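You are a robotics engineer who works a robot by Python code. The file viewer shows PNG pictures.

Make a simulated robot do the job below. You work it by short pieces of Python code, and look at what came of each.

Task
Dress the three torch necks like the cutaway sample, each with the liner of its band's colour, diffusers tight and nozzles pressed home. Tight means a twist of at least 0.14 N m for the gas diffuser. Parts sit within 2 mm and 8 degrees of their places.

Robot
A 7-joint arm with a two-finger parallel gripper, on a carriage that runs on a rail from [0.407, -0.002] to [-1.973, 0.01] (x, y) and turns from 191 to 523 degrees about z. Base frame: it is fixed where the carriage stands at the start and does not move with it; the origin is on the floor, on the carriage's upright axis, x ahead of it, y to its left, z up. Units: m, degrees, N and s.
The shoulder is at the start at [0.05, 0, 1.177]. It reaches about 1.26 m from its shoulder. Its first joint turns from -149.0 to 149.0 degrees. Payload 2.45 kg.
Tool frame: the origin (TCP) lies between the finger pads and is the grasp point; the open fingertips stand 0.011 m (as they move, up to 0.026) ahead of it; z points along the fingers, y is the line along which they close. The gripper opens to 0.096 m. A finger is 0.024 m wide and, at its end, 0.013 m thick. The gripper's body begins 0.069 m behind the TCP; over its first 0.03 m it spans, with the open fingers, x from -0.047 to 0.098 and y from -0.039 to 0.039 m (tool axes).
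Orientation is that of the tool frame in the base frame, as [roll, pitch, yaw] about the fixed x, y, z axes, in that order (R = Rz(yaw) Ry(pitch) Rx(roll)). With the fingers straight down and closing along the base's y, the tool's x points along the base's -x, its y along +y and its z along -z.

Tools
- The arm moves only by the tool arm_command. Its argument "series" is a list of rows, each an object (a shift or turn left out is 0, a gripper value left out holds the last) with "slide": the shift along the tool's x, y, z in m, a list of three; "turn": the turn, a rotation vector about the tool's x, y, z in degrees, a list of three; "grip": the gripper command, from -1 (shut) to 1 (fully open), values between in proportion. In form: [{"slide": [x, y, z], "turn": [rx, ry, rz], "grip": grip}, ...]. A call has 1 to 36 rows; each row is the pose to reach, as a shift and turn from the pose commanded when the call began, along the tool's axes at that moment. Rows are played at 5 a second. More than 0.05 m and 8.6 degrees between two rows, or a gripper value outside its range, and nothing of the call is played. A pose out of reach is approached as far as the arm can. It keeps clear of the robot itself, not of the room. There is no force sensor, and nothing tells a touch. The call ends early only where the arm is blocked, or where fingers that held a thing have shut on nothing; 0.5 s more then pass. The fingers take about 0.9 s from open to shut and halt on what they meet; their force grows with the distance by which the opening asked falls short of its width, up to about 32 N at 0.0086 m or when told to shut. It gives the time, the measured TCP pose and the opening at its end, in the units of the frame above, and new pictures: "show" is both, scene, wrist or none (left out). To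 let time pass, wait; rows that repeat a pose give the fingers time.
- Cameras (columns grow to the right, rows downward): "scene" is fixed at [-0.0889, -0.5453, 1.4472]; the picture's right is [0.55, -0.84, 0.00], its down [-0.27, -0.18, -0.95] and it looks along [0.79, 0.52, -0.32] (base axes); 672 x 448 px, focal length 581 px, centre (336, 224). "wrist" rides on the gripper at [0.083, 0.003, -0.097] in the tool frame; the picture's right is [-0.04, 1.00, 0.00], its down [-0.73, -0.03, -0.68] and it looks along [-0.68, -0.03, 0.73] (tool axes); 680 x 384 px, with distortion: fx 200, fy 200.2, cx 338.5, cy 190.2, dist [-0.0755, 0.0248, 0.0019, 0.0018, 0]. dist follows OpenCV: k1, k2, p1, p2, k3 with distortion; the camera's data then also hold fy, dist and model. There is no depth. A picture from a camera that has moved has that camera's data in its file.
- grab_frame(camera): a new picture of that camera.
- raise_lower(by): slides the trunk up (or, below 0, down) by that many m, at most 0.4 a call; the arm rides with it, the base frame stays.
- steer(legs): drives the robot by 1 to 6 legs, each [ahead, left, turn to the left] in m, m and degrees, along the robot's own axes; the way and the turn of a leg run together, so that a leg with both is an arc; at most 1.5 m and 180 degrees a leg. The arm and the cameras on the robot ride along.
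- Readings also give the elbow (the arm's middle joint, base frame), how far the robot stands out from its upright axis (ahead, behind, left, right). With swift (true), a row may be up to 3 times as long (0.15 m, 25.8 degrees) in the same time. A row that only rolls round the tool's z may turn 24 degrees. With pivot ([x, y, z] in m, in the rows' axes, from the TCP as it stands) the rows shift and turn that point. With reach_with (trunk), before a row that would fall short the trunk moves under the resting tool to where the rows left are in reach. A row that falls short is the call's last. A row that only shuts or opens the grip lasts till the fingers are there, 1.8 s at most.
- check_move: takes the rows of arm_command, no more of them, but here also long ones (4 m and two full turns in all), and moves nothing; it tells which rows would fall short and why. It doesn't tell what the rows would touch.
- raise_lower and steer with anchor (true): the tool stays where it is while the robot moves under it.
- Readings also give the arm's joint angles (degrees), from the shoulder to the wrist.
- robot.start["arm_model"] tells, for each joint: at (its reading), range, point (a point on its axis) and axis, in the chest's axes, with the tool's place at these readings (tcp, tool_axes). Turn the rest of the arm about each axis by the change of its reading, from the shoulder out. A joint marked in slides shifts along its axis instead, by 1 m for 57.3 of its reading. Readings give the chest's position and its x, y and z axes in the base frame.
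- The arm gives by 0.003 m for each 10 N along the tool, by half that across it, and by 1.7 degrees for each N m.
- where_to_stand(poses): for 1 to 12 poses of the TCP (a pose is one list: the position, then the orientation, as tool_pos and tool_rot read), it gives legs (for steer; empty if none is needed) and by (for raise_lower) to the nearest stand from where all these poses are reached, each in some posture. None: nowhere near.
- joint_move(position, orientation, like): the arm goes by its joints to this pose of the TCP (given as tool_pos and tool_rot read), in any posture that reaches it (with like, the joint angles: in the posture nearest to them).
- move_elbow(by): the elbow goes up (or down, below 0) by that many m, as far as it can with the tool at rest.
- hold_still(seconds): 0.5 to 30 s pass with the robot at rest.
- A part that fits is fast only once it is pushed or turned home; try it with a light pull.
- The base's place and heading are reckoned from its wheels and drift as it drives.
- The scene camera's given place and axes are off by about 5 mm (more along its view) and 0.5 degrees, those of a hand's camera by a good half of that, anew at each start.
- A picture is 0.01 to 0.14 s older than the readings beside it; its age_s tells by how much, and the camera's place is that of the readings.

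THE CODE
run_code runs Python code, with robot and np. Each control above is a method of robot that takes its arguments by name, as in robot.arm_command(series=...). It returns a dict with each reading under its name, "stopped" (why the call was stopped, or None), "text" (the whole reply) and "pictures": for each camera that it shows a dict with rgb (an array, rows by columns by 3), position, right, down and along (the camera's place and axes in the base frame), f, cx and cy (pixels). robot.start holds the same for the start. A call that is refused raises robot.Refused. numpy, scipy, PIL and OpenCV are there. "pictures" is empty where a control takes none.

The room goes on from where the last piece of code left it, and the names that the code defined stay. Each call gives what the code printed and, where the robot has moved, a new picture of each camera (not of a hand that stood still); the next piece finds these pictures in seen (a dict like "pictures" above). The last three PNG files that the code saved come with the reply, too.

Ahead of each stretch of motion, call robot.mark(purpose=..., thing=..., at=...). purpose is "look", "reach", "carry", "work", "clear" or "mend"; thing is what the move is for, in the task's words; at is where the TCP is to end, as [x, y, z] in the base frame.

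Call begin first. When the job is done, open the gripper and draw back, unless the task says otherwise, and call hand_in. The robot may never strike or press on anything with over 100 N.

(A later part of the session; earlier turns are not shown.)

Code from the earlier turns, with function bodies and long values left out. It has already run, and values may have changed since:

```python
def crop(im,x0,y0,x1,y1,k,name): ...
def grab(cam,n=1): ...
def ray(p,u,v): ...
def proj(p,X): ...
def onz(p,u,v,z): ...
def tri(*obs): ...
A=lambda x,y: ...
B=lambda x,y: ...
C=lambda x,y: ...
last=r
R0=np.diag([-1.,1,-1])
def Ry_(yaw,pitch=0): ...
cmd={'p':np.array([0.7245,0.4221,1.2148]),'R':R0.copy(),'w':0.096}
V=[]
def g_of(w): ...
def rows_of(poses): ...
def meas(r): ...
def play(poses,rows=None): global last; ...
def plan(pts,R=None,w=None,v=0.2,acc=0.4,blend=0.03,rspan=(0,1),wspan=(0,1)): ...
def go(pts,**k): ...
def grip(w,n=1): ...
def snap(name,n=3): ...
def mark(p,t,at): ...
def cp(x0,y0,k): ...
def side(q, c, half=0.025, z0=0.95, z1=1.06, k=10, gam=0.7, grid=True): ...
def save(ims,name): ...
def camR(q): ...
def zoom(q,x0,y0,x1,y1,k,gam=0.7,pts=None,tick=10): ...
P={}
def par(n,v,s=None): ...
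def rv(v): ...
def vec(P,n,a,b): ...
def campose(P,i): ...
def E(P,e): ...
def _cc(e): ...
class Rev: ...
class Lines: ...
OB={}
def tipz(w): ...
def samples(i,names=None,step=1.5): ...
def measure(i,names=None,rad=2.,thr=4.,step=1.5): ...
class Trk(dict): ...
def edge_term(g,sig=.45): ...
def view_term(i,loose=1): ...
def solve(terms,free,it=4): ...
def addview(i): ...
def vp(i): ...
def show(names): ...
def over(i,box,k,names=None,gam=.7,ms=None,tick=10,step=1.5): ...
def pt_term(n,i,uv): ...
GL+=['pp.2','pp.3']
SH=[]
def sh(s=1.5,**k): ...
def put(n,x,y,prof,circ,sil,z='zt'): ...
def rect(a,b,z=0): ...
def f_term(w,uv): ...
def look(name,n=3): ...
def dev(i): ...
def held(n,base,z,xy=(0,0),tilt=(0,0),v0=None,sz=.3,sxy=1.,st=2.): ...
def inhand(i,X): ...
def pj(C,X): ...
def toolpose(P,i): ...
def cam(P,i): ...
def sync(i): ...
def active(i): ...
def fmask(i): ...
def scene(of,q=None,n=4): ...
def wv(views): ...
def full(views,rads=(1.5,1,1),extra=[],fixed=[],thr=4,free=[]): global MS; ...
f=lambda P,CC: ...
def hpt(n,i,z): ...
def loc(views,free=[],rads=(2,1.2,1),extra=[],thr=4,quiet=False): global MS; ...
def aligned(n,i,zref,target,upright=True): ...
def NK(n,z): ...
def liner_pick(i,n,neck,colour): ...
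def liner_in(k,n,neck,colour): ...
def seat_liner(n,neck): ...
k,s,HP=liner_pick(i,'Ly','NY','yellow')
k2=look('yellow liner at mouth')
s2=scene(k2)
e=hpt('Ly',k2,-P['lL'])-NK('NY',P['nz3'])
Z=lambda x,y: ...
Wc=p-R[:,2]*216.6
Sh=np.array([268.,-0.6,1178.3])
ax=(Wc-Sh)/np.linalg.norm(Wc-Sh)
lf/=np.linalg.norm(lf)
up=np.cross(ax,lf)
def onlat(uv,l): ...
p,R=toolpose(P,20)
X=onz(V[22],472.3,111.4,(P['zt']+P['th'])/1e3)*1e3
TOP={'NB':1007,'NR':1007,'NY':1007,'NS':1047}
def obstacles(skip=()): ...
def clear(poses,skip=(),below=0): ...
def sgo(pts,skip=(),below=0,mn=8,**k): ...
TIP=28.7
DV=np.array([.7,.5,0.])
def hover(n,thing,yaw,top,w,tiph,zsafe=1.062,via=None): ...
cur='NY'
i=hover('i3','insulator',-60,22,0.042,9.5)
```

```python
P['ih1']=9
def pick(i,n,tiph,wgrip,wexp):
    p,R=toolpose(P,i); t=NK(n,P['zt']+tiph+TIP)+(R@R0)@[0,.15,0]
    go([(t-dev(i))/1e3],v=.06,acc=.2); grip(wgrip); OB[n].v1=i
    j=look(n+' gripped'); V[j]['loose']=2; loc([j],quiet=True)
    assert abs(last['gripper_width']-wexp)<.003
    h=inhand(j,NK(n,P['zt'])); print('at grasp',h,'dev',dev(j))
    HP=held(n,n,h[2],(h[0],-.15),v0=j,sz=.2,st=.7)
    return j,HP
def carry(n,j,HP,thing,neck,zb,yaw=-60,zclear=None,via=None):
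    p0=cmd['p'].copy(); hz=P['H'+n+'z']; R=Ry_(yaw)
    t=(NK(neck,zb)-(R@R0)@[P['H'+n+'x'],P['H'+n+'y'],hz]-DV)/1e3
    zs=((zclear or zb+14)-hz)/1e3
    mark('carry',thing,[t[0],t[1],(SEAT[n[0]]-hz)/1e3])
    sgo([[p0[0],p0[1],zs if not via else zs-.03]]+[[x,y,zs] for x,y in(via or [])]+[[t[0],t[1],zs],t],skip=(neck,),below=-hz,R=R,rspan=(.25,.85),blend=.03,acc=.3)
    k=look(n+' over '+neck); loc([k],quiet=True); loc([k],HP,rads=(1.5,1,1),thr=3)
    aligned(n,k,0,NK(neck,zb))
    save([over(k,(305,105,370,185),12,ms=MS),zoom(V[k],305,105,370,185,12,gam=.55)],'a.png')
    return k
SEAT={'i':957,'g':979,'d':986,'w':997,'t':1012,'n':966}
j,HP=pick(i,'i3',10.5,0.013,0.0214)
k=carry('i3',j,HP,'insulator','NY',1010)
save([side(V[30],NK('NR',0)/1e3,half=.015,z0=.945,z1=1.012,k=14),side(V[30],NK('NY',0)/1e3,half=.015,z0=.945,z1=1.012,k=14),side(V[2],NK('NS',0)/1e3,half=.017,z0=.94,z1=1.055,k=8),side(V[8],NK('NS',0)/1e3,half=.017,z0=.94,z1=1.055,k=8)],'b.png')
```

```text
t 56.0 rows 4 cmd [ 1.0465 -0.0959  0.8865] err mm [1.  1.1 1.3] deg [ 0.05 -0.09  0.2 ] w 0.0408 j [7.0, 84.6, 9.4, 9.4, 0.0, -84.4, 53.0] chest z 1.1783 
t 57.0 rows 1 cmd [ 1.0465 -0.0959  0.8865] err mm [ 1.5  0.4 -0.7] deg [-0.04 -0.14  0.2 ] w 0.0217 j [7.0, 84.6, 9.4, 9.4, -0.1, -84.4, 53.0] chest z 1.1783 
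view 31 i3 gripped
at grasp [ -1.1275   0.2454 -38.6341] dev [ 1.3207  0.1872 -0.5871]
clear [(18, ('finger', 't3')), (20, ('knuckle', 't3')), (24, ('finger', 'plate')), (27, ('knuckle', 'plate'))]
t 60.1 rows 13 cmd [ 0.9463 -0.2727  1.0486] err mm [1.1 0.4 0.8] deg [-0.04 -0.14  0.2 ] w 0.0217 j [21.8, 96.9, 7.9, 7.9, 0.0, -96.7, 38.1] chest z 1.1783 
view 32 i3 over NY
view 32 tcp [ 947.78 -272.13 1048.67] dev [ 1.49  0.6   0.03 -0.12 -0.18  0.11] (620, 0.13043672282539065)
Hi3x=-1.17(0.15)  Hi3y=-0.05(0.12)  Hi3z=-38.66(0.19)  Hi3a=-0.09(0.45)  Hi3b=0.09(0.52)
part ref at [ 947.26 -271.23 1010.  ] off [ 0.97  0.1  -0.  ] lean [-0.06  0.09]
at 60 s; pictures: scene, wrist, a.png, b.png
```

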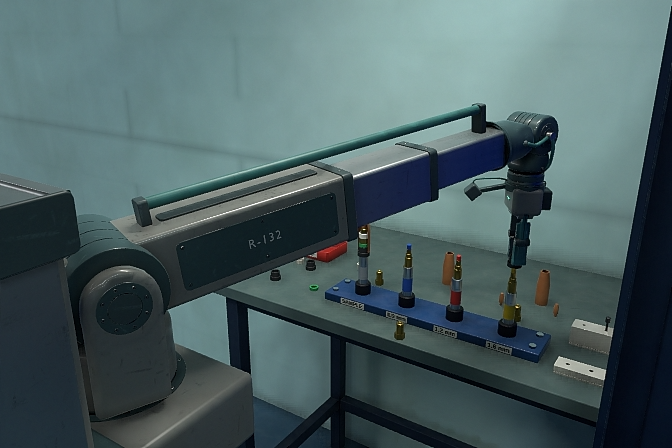

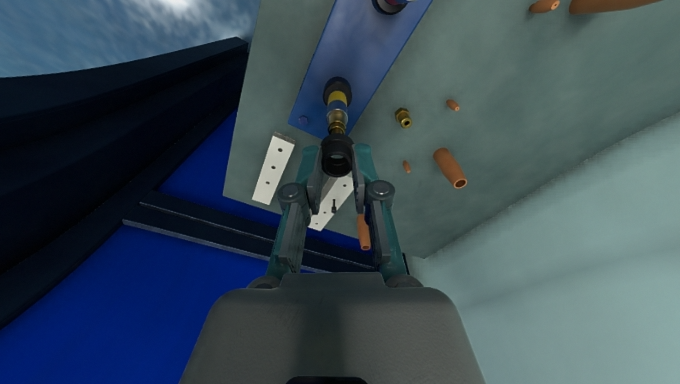

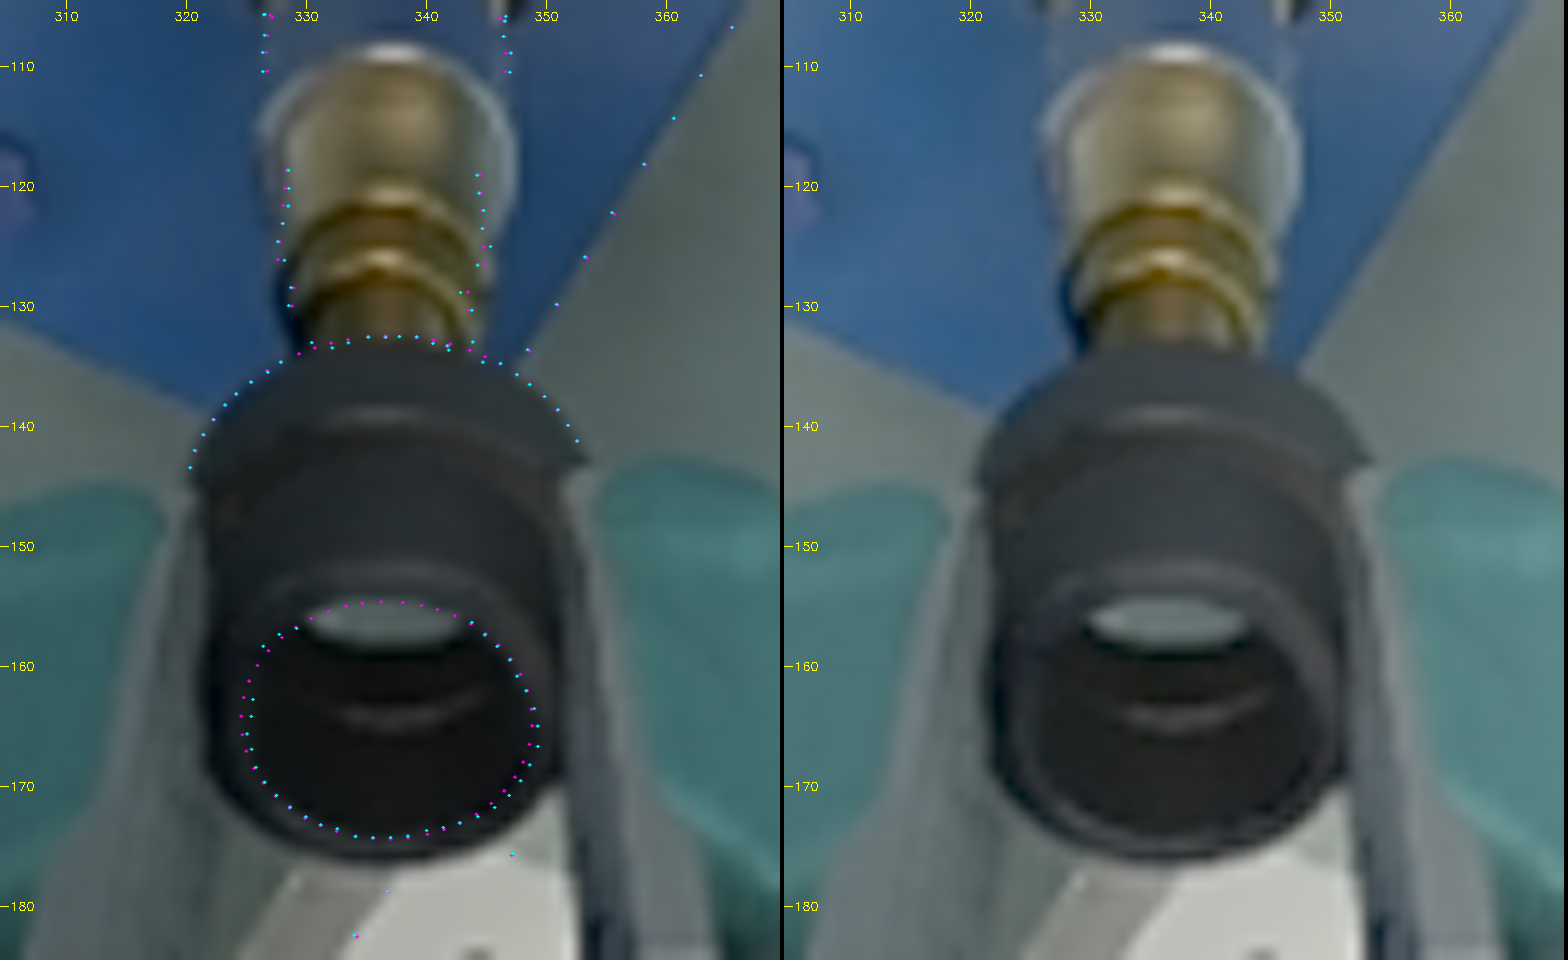

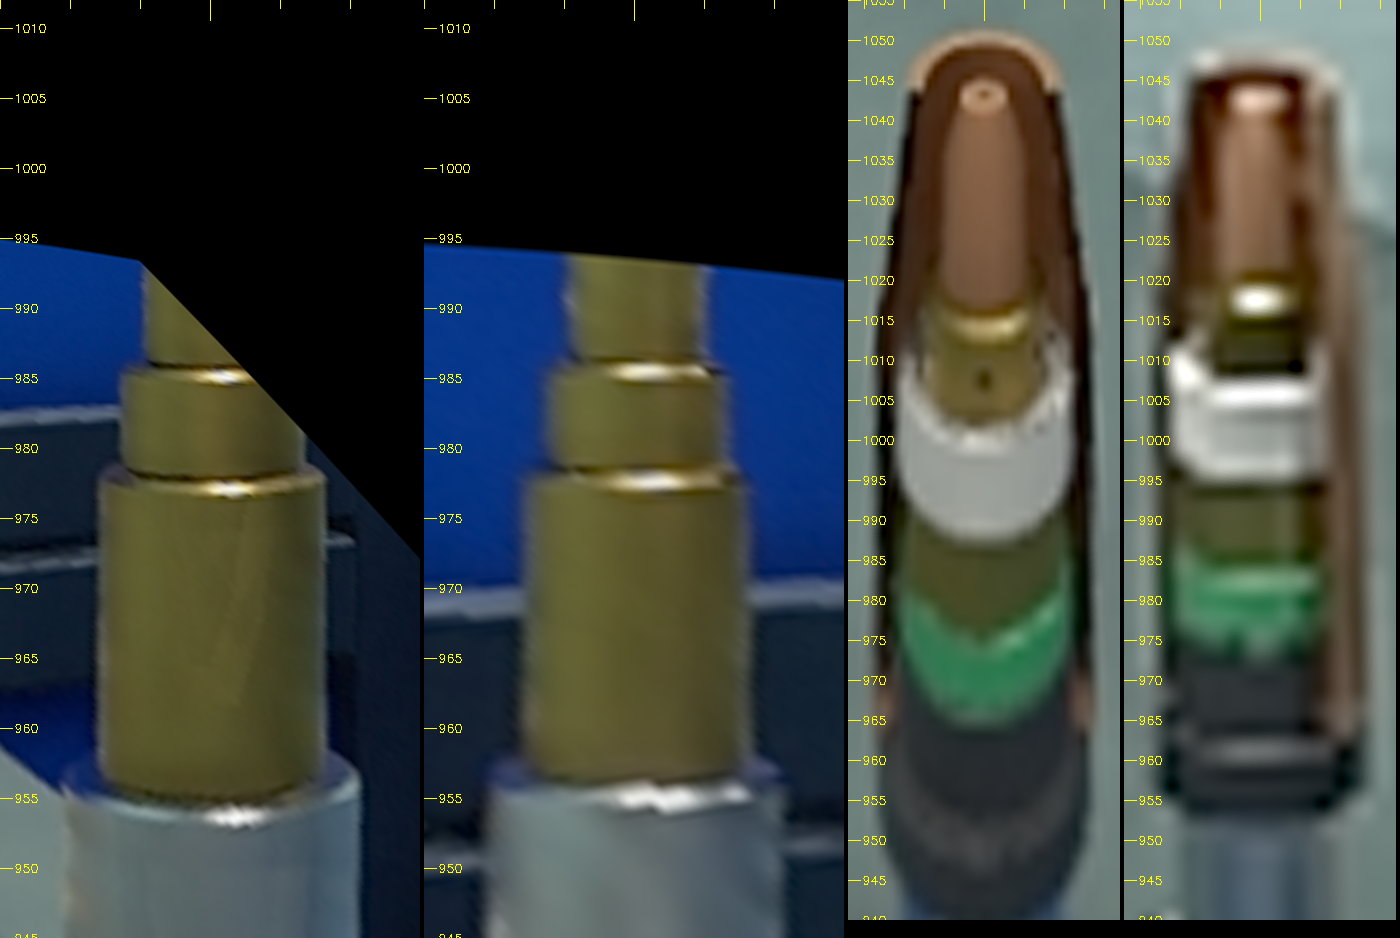

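```python
P.update(nz0=956.5,nz1=978.2,nz2=986.)
def step(n,k,HP,neck,zb,name,v=.04,loose=1,upright=False,free=True,early=None):
    p,R=aligned(n,k,0,NK(neck,zb),upright)
    pts=[p] if early is None else [[p[0],p[1],cmd['p'][2]-early/1e3],p]
    go(pts,R=R,v=v,acc=.08,blend=.001)
    i=look(name); V[i]['loose']=loose
    if loose>1: solve([view_term(i)],vp(i),2)
    loc([i],quiet=True); loc([i],HP if free else [],rads=(1.2,1),thr=3)
    aligned(n,i,0,NK(neck,zb))
    save([over(i,(305,105,370,205),10,ms=MS),zoom(V[i],305,105,370,205,10,gam=.55)],'a.png')
    return i
def offs(n,i,neck): return (hpt(n,i,0)-NK(neck,0))[:2]
k=step('i3',k,HP,'NY',981,'insulator at step')
assert np.linalg.norm(offs('i3',k,'NY'))<.7
k=step('i3',k,HP,'NY',972,'insulator entering',v=.02,loose=6,early=.8)
```

```text
part ref at [ 947.26 -271.23 1010.  ] off [ 0.97  0.1  29.  ] lean [-0.06  0.09]
t 61.8 rows 7 cmd [ 0.9453 -0.2728  1.0196] err mm [0.5 0.9 0.9] deg [ 0.05 -0.09  0.2 ] w 0.0217 j [21.9, 94.6, 7.8, 7.8, 0.0, -94.4, 38.1] chest z 1.1783 
view 33 insulator at step
view 33 tcp [ 946.17 -272.26 1019.37] dev [ 0.85  0.58 -0.26 -0.08 -0.22  0.14] (677, 0.16597157878765853)
Hi3x=-1.14(0.14)  Hi3y=-0.04(0.14)  Hi3z=-38.59(0.19)  Hi3a=-0.21(0.43)  Hi3b=0.15(0.47)
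part ref at [ 945.72 -271.34  980.78] off [-0.58 -0.01 -0.22] lean [0.03 0.05]
part ref at [ 945.72 -271.34  980.78] off [-0.58 -0.01  8.78] lean [0.03 0.05]
t 62.8 rows 4 cmd [ 0.9459 -0.2728  1.0109] err mm [0.3 0.2 2. ] deg [ 0.05 -0.09  0.2 ] w 0.0217 j [21.9, 93.9, 7.8, 7.8, 0.0, -93.8, 38.1] chest z 1.1783 
view 34 insulator entering
view 34 tcp [ 946.26 -272.37 1010.96] dev [ 0.36  0.45  0.1  -0.08 -0.23  0.12] (673, 0.16635212694450635)
Hi3x=-1.11(0.15)  Hi3y=-0.08(0.15)  Hi3z=-38.63(0.20)  Hi3a=-0.18(0.46)  Hi3b=-0.17(0.40)
part ref at [ 945.78 -271.5   972.33] off [-0.51 -0.17  0.33] lean [-0.16  0.31]
at 63 s; pictures: scene, wrist, a.png
```

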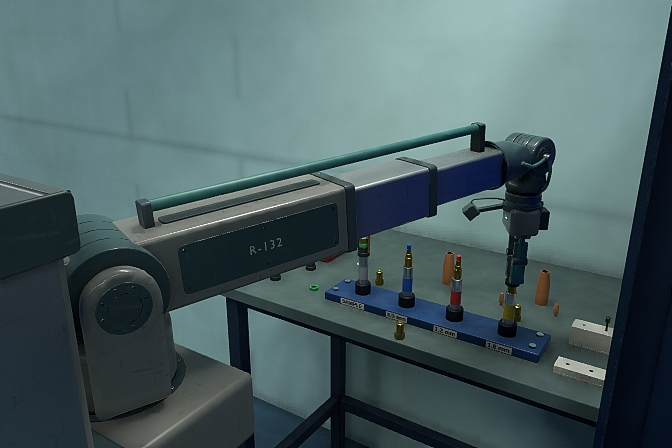

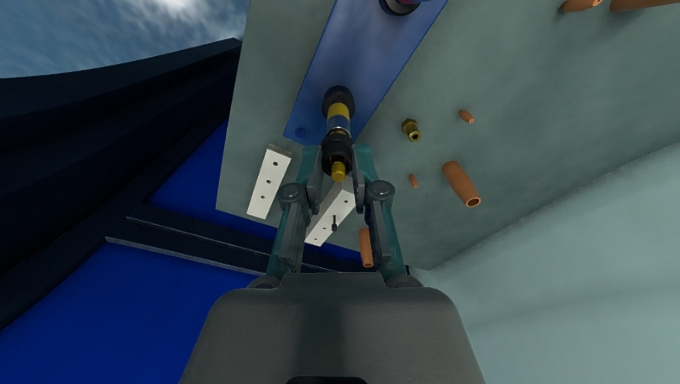

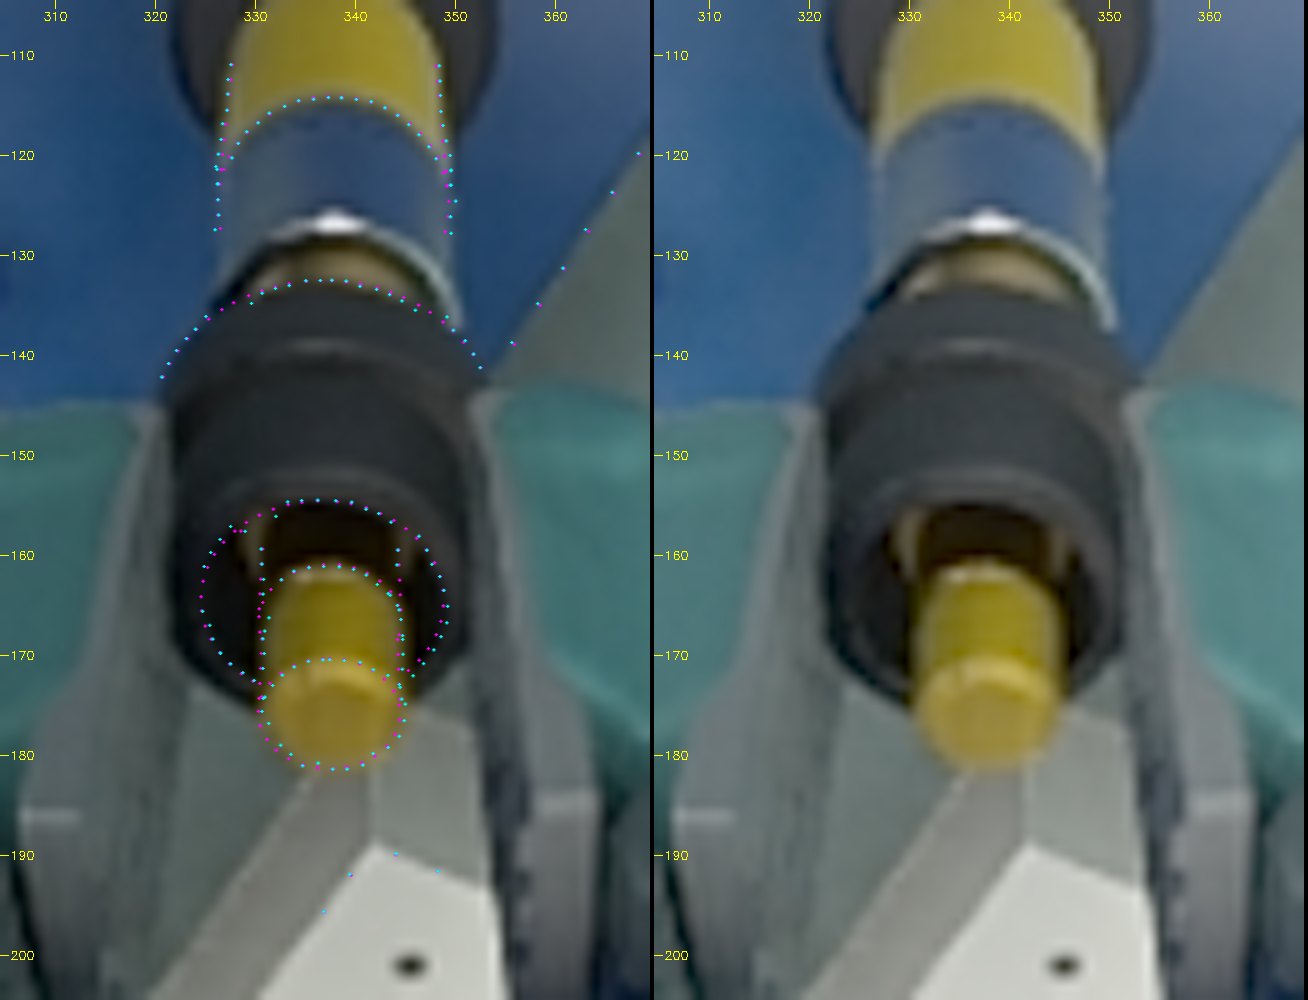

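```python
k=step('i3',k,HP,'NY',954.2,'insulator home',v=.02,loose=6)
```

```text
part ref at [ 945.78 -271.5   972.33] off [-0.51 -0.17 18.13] lean [-0.16  0.31]
t 64.2 rows 6 cmd [ 0.9464 -0.2727  0.9927] err mm [1.  0.9 4.1] deg [-0.04 -0.14  0.2 ] w 0.0217 j [21.8, 92.7, 7.8, 7.8, 0.0, -92.5, 38.1] chest z 1.1784 
view 35 insulator home
view 35 tcp [ 947.13 -271.84  995.79] dev [ 0.72  0.82  3.06 -0.14 -0.24  0.11] (674, 0.15846629315435054)
Hi3x=-1.11(0.14)  Hi3y=-0.05(0.14)  Hi3z=-38.61(0.20)  Hi3a=-0.60(0.46)  Hi3b=0.01(0.60)
part ref at [ 946.69 -271.    957.18] off [0.39 0.33 2.98] lean [0.29 0.44]
at 64 s; pictures: scene, wrist, a.png
```

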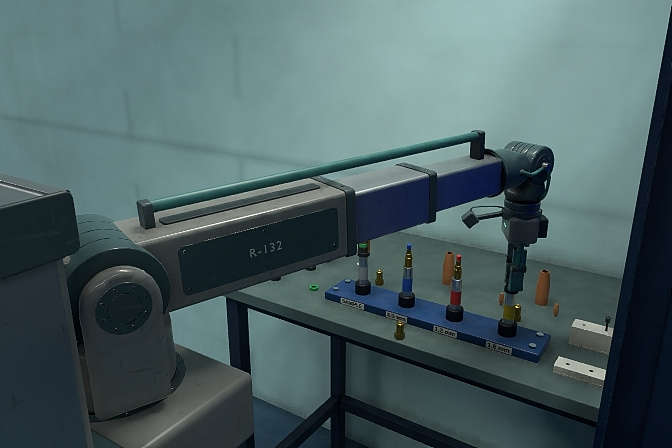

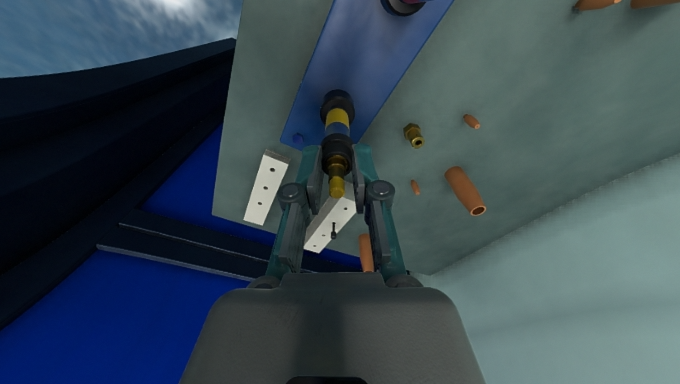

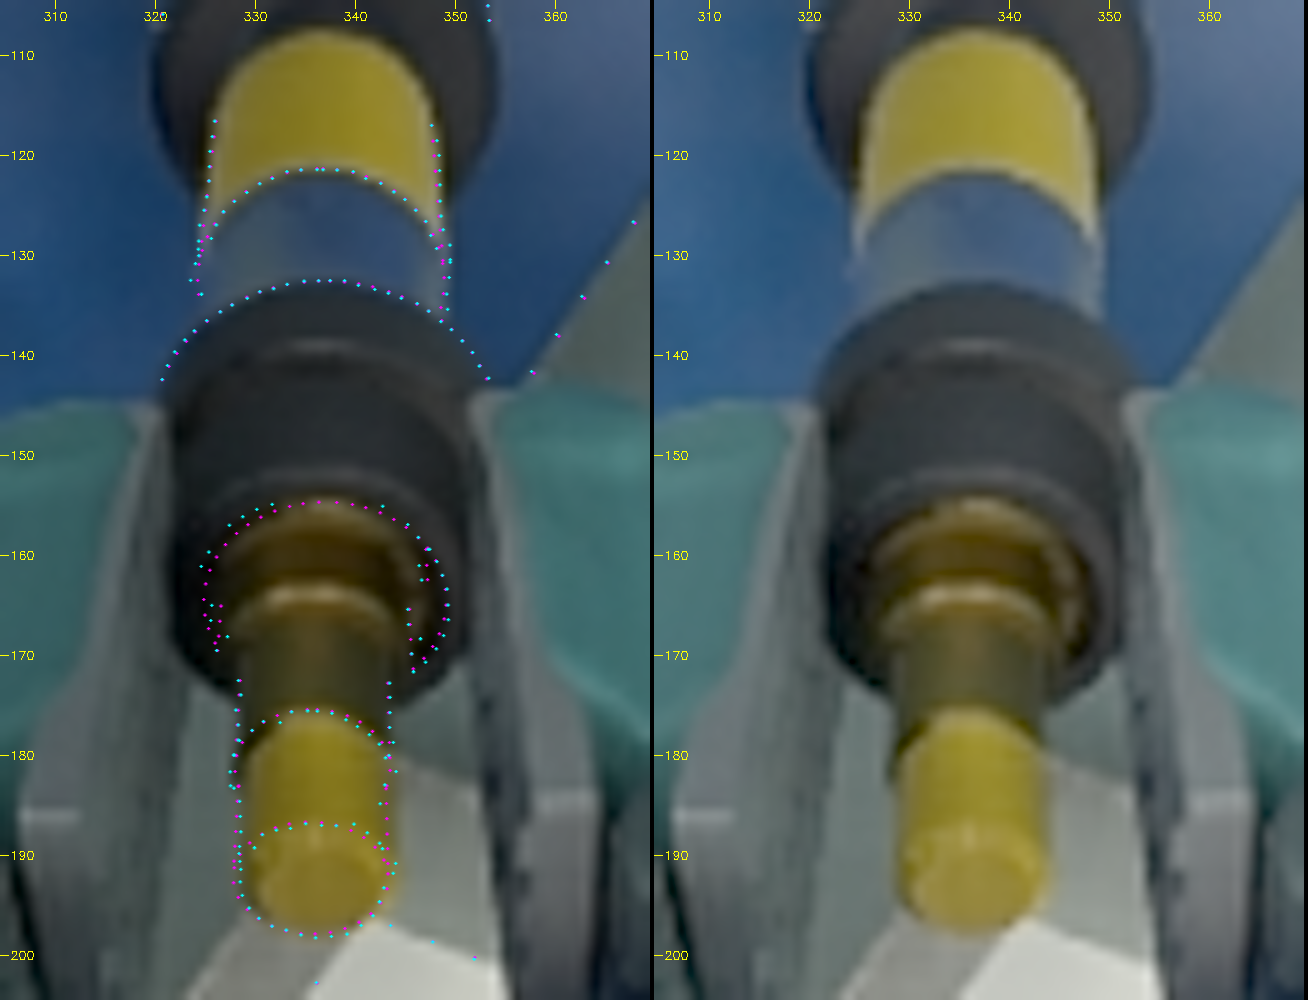

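```python
def release(n,k,neck,w,thing,circ=None,sil=None):
    global cur
    z=hpt(n,k,0)[2]; up=max(0,dev(k)[2]-.3)/1e3
    mark('clear',thing,cmd['p']+[0,0,up])
    play(([(cmd['p']+[0,0,up],cmd['R'],cmd['w'])] if up>.0008 else [])+[(cmd['p']+[0,0,up],cmd['R'],w)])
    OB['H'+n].v1=len(V)-1; m='S'+n; par(m+'z',z,1); par(m+'x',P[neck+'x'],.4); par(m+'y',P[neck+'y'],.4)
    OB[m]=Rev(m,(m+'x',m+'y',m+'z'),OB[n].prof,circ or [],sil or []); OB[m].v0=len(V); OB[m].pol={}; cur=neck
release('i3',k,'NY',0.038,'insulator')
i=hover('i2','insulator',-60,22,0.038,10.5,via=[[1.025,0.0,1.06],[1.03,0.15,1.05]])
```

```text
t 65.1 rows 2 cmd [ 0.9464 -0.2727  0.9955] err mm [0.9 0.9 1.1] deg [-0.04 -0.14  0.2 ] w 0.0372 j [21.8, 92.7, 7.8, 7.8, -0.1, -92.5, 38.1] chest z 1.1782 
clear [(12, ('finger', 'tray')), (21, ('finger', 'w2')), (25, ('finger', 'NR')), (26, ('knuckle', 'NS'))]
t 69.6 rows 20 cmd [1.027  0.2603 0.906 ] err mm [1.2 2.  1.1] deg [-0.04 -0.14  0.2 ] w 0.0372 j [-19.1, 86.1, 9.9, 9.9, -0.2, -86.0, 79.0] chest z 1.1783 
view 36 over i2
view 36 tcp [1028.02  262.46  906.4 ] dev [ 0.97  2.11  0.43 -0.08 -0.25  0.17] (625, 0.20531402074125898)
i2x=1027.40(0.08)  i2y=261.00(0.08)
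in hand [  0.8237  -1.3879 -37.1287]
at 70 s; pictures: scene, wrist, a.png
```

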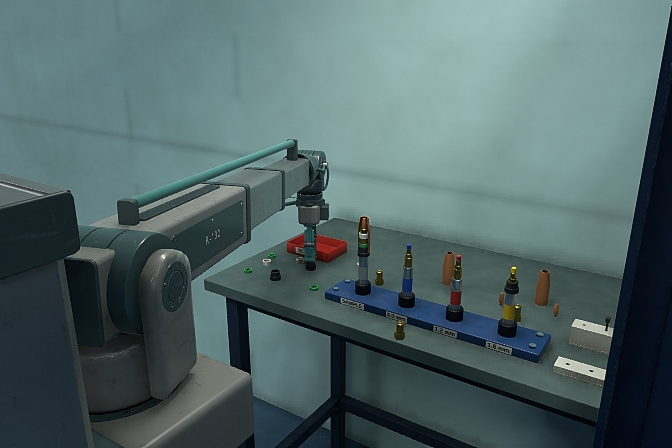

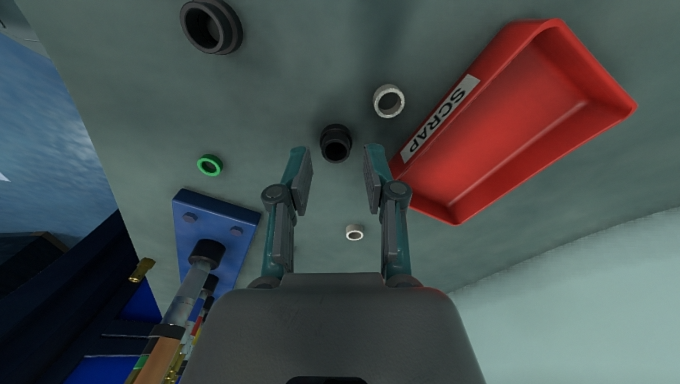

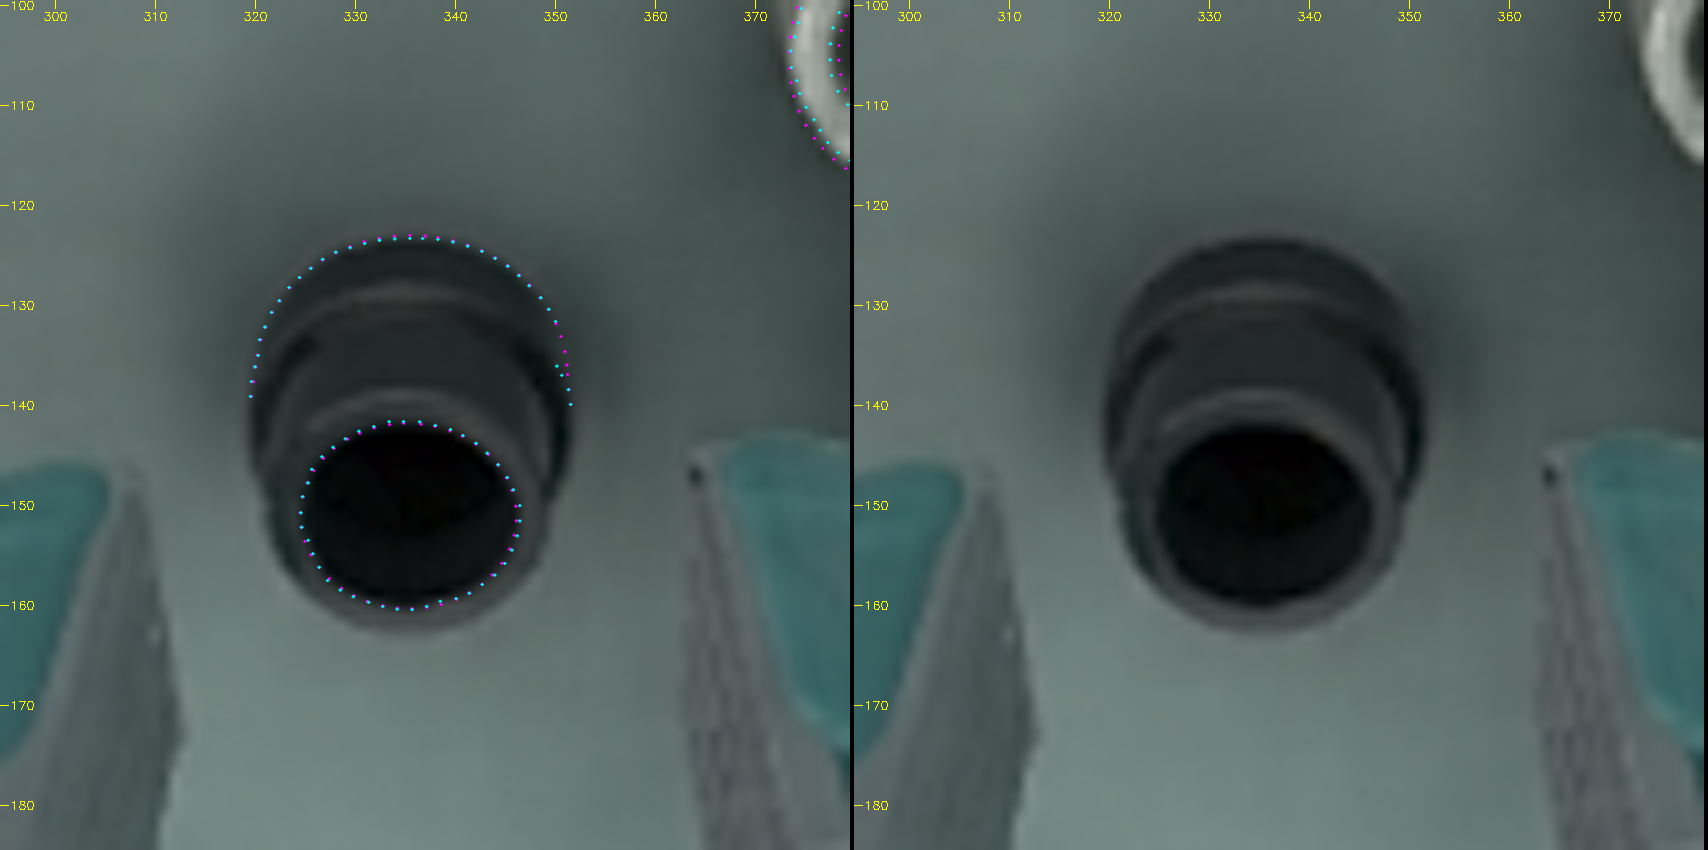

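```python
LEFT=[n+c for n in('i1','i2','g1','g2','g3','w1','w2','w3','d1') for c in 'xy']+['wr','wh','wb','gr','gh','gb','ir','ib','ih']
loc([0,1,2,3,8,30,36],LEFT,rads=(1.2,1))
j,HP=pick(36,'i2',10.5,0.013,0.0214)
k=carry('i2',j,HP,'insulator','NR',1010,via=[[1.03,0.12],[1.02,-0.03]])
assert np.linalg.norm(offs('i2',k,'NR'))<2.5
k=step('i2',k,HP,'NR',981,'insulator at step')
```

```text
view 0 tcp [ 723.85  422.57 1214.81] dev [-0.65  0.47  0.01  0.   -0.07  0.08] (6239, 0.14664814341193613)
view 1 tcp [ 860.26  220.2  1069.4 ] dev [ 0.26  0.2  -0.6   0.1   0.24  0.12] (6239, 0.14664814341193613)
view 2 tcp [ 895.34   54.95 1040.61] dev [ 0.34 -0.05  0.61 -0.06 -0.01  0.19] (6239, 0.14664814341193613)
view 3 tcp [ 920.25 -149.77 1049.7 ] dev [ 0.25  0.23 -0.3   0.26 -0.21  0.33] (6239, 0.14664814341193613)
view 30 tcp [1048.33  -94.07  905.94] dev [ 1.28  1.29 -0.03 -0.12 -0.26  0.14] (6239, 0.14664814341193613)
view 36 tcp [1028.16  262.32  906.4 ] dev [ 1.12  1.98  0.44 -0.07 -0.23  0.12] (6239, 0.14664814341193613)
i1x=929.01(0.10)  i1y=296.74(0.09)  i2x=1027.58(0.11)  i2y=260.82(0.10)  g1x=933.10(0.09)  g1y=183.84(0.09)  g2x=923.18(0.12)  g2y=380.82(0.13)  g3x=1033.35(0.19)  g3y=393.32(0.19)  w1x=988.75(0.18)  w1y=373.67(0.18)  w2x=1046.09(0.13)  w2y=307.70(0.10)  w3x=1106.42(0.15)  w3y=157.54(0.13)  d1x=1044.66(0.20)  d1y=69.68(0.18)  wr=10.65(0.04)  wh=10.42(0.11)  wb=7.91(0.05)  gr=10.27(0.04)  gh=7.04(0.09)  gb=6.83(0.06)  ir=13.25(0.04)  ib=8.42(0.03)  ih=21.51(0.09)
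t 70.9 rows 4 cmd [1.0266 0.2589 0.886 ] err mm [ 1.3  1.3 -0.6] deg [-0.04 -0.14  0.2 ] w 0.0372 j [-18.9, 84.7, 9.9, 9.9, -0.2, -84.6, 78.9] chest z 1.1783 
t 71.6 rows 1 cmd [1.0266 0.2589 0.886 ] err mm [ 1.3  1.4 -0.7] deg [-0.04 -0.14  0.2 ] w 0.0216 j [-18.9, 84.7, 9.9, 9.9, -0.2, -84.6, 78.9] chest z 1.1783 
view 37 i2 gripped
at grasp [ -0.5024  -0.1831 -38.8734] dev [1.2327 1.6159 0.11  ]
clear [(14, ('finger', 'w2')), (16, ('finger', 'tray')), (21, ('knuckle', 'tray')), (23, ('part', 'w2'))]
t 76.0 rows 19 cmd [ 0.9467 -0.162   1.0489] err mm [ 2.2  0.8 -0.6] deg [-0.04 -0.14  0.2 ] w 0.0216 j [13.3, 97.2, 7.0, 7.0, -0.1, -97.0, 46.6] chest z 1.1783 
view 38 i2 over NR
view 38 tcp [ 948.   -160.88 1049.11] dev [ 1.3   1.12  0.24 -0.15 -0.21  0.14] (548, 0.11511138260378066)
Hi2x=-0.44(0.15)  Hi2y=-0.18(0.13)  Hi2z=-38.94(0.19)  Hi2a=-0.10(0.47)  Hi2b=-0.06(0.51)
part ref at [ 947.77 -160.69 1010.17] off [0.75 0.44 0.17] lean [-0.16  0.25]
part ref at [ 947.77 -160.69 1010.17] off [ 0.75  0.44 29.17] lean [-0.16  0.25]
t 77.8 rows 7 cmd [ 0.9459 -0.1624  1.0197] err mm [-0.7  1.3  0.8] deg [-0.04 -0.14  0.2 ] w 0.0216 j [13.4, 94.8, 6.8, 6.8, -0.1, -94.6, 46.6] chest z 1.1783 
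view 39 insulator at step
view 39 tcp [ 946.82 -161.65 1019.7 ] dev [ 0.87  0.79 -0.   -0.16 -0.14  0.12] (612, 0.11943982812859005)
Hi2x=-0.40(0.14)  Hi2y=-0.14(0.13)  Hi2z=-38.87(0.19)  Hi2a=-0.17(0.43)  Hi2b=0.13(0.41)
part ref at [ 946.6  -161.49  980.83] off [-0.42 -0.35 -0.17] lean [0.08 0.13]
at 78 s; pictures: scene, wrist, a.png
```

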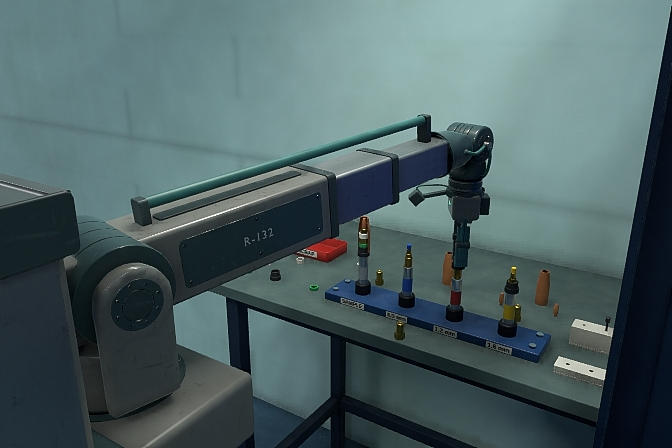

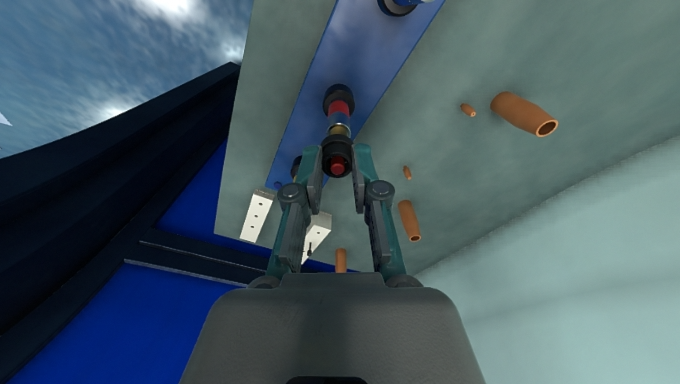

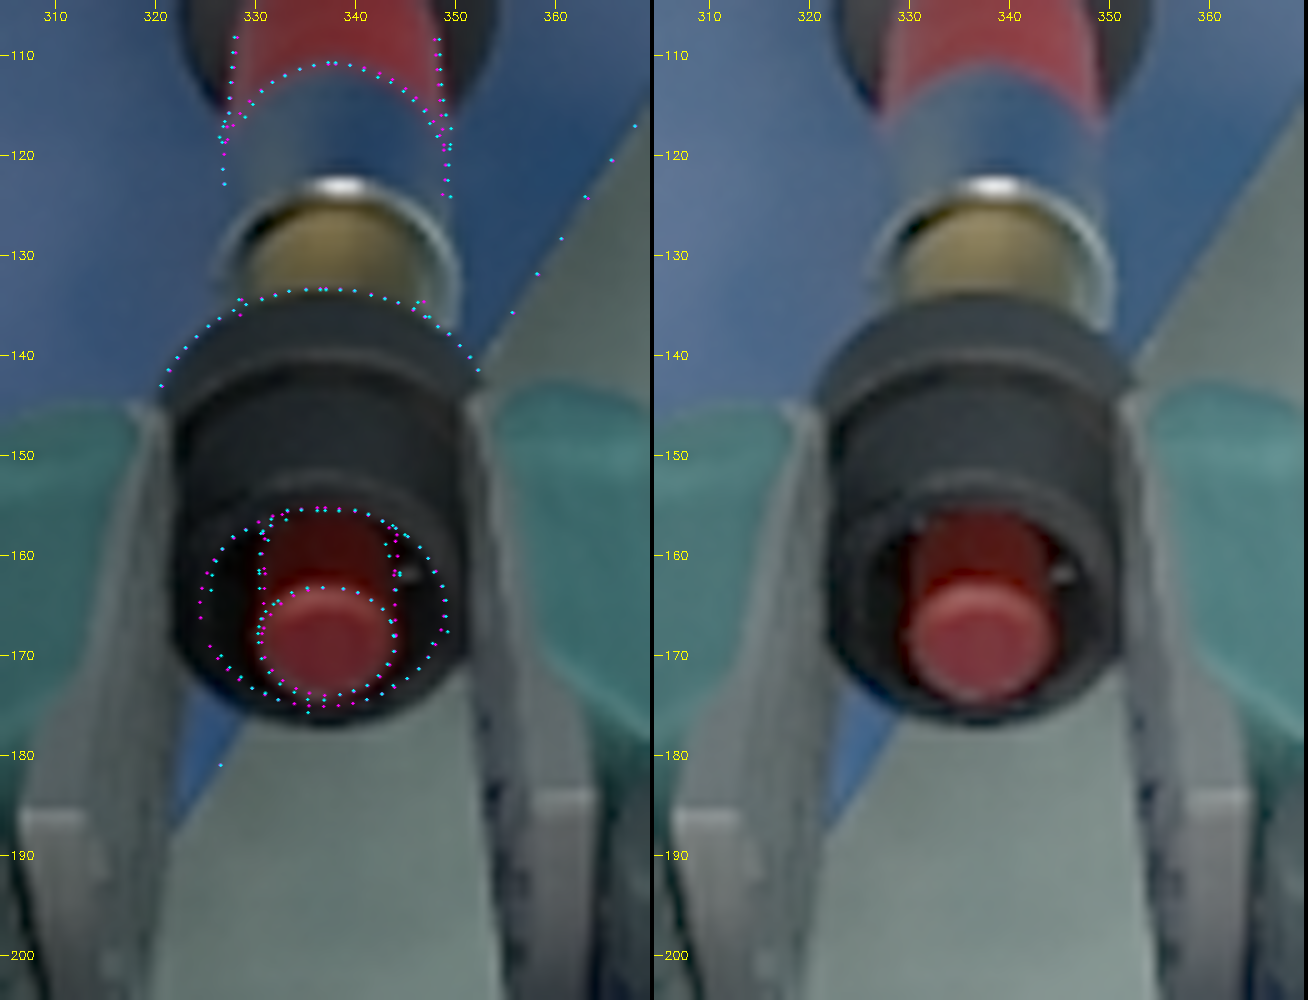

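```python
DV=np.array([.8,.7,0.])
def ins_home(n,k,HP,neck):
    assert np.linalg.norm(offs(n,k,neck))<1.
    k=step(n,k,HP,neck,972,'insulator entering',v=.02,loose=6,early=.8)
    assert hpt(n,k,0)[2]<974
    k=step(n,k,HP,neck,955.5,'insulator home',v=.025,loose=6)
    assert hpt(n,k,0)[2]<958
    return k
k=ins_home('i2',k,HP,'NR')
release('i2',k,'NR',0.038,'insulator')
i=hover('i1','insulator',-60,22,0.038,10.5,zsafe=1.075,via=[[0.94,0.0,1.10],[0.935,0.14,1.10]])
```

```text
part ref at [ 946.6  -161.49  980.83] off [-0.42 -0.35  8.83] lean [0.08 0.13]
t 79.0 rows 4 cmd [ 0.9464 -0.1621  1.0109] err mm [ 1.1  1.4 -0.2] deg [-0.04 -0.14  0.2 ] w 0.0216 j [13.4, 94.1, 6.8, 6.8, -0.1, -93.9, 46.6] chest z 1.1783 
view 40 insulator entering
view 40 tcp [ 947.34 -161.25 1010.72] dev [ 0.97  0.83 -0.15 -0.16 -0.17  0.12] (617, 0.11879410856863787)
Hi2x=-0.39(0.15)  Hi2y=-0.20(0.14)  Hi2z=-38.87(0.20)  Hi2a=-0.19(0.47)  Hi2b=0.17(0.41)
part ref at [ 947.09 -161.13  971.84] off [ 0.07  0.   -0.16] lean [0.08 0.11]
part ref at [ 947.09 -161.13  971.84] off [ 0.07  0.   16.34] lean [0.08 0.11]
t 80.2 rows 5 cmd [ 0.9463 -0.1621  0.9945] err mm [0.1 0.5 1.3] deg [-0.04 -0.14  0.2 ] w 0.0216 j [13.4, 92.9, 6.8, 6.8, -0.1, -92.7, 46.6] chest z 1.1783 
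view 41 insulator home
view 41 tcp [ 947.55 -161.37  996.11] dev [ 1.25  0.72  1.58 -0.16 -0.17  0.11] (625, 0.11340025547713635)
Hi2x=-0.39(0.14)  Hi2y=-0.15(0.13)  Hi2z=-38.86(0.20)  Hi2a=-0.37(0.45)  Hi2b=0.02(0.63)
part ref at [ 947.34 -161.22  957.25] off [ 0.32 -0.09  1.75] lean [0.16 0.33]
t 80.9 rows 2 cmd [ 0.9463 -0.1621  0.9958] err mm [ 0.1  0.5 -0.2] deg [-0.04 -0.14  0.2 ] w 0.0375 j [13.4, 92.9, 6.8, 6.8, -0.1, -92.7, 46.6] chest z 1.1782 
clear [(24, ('finger', 'NS')), (51, ('finger', 'NB')), (56, ('finger', 'w1')), (59, ('finger', 'g2'))]
t 85.2 rows 19 cmd [0.9282 0.296  0.906 ] err mm [0.4 0.4 0.9] deg [-0.04 -0.14  0.2 ] w 0.0375 j [-24.2, 85.7, 7.6, 7.6, -0.2, -85.6, 84.2] chest z 1.1783 
view 42 over i1
view 42 tcp [929.11 297.22 906.21] dev [ 0.91  1.17  0.24 -0.12 -0.24  0.12] (626, 0.16237663409597725)
i1x=928.82(0.08)  i1y=296.82(0.08)
in hand [  0.0489  -0.5482 -36.9389]
at 85 s; pictures: scene, wrist, a.png
```

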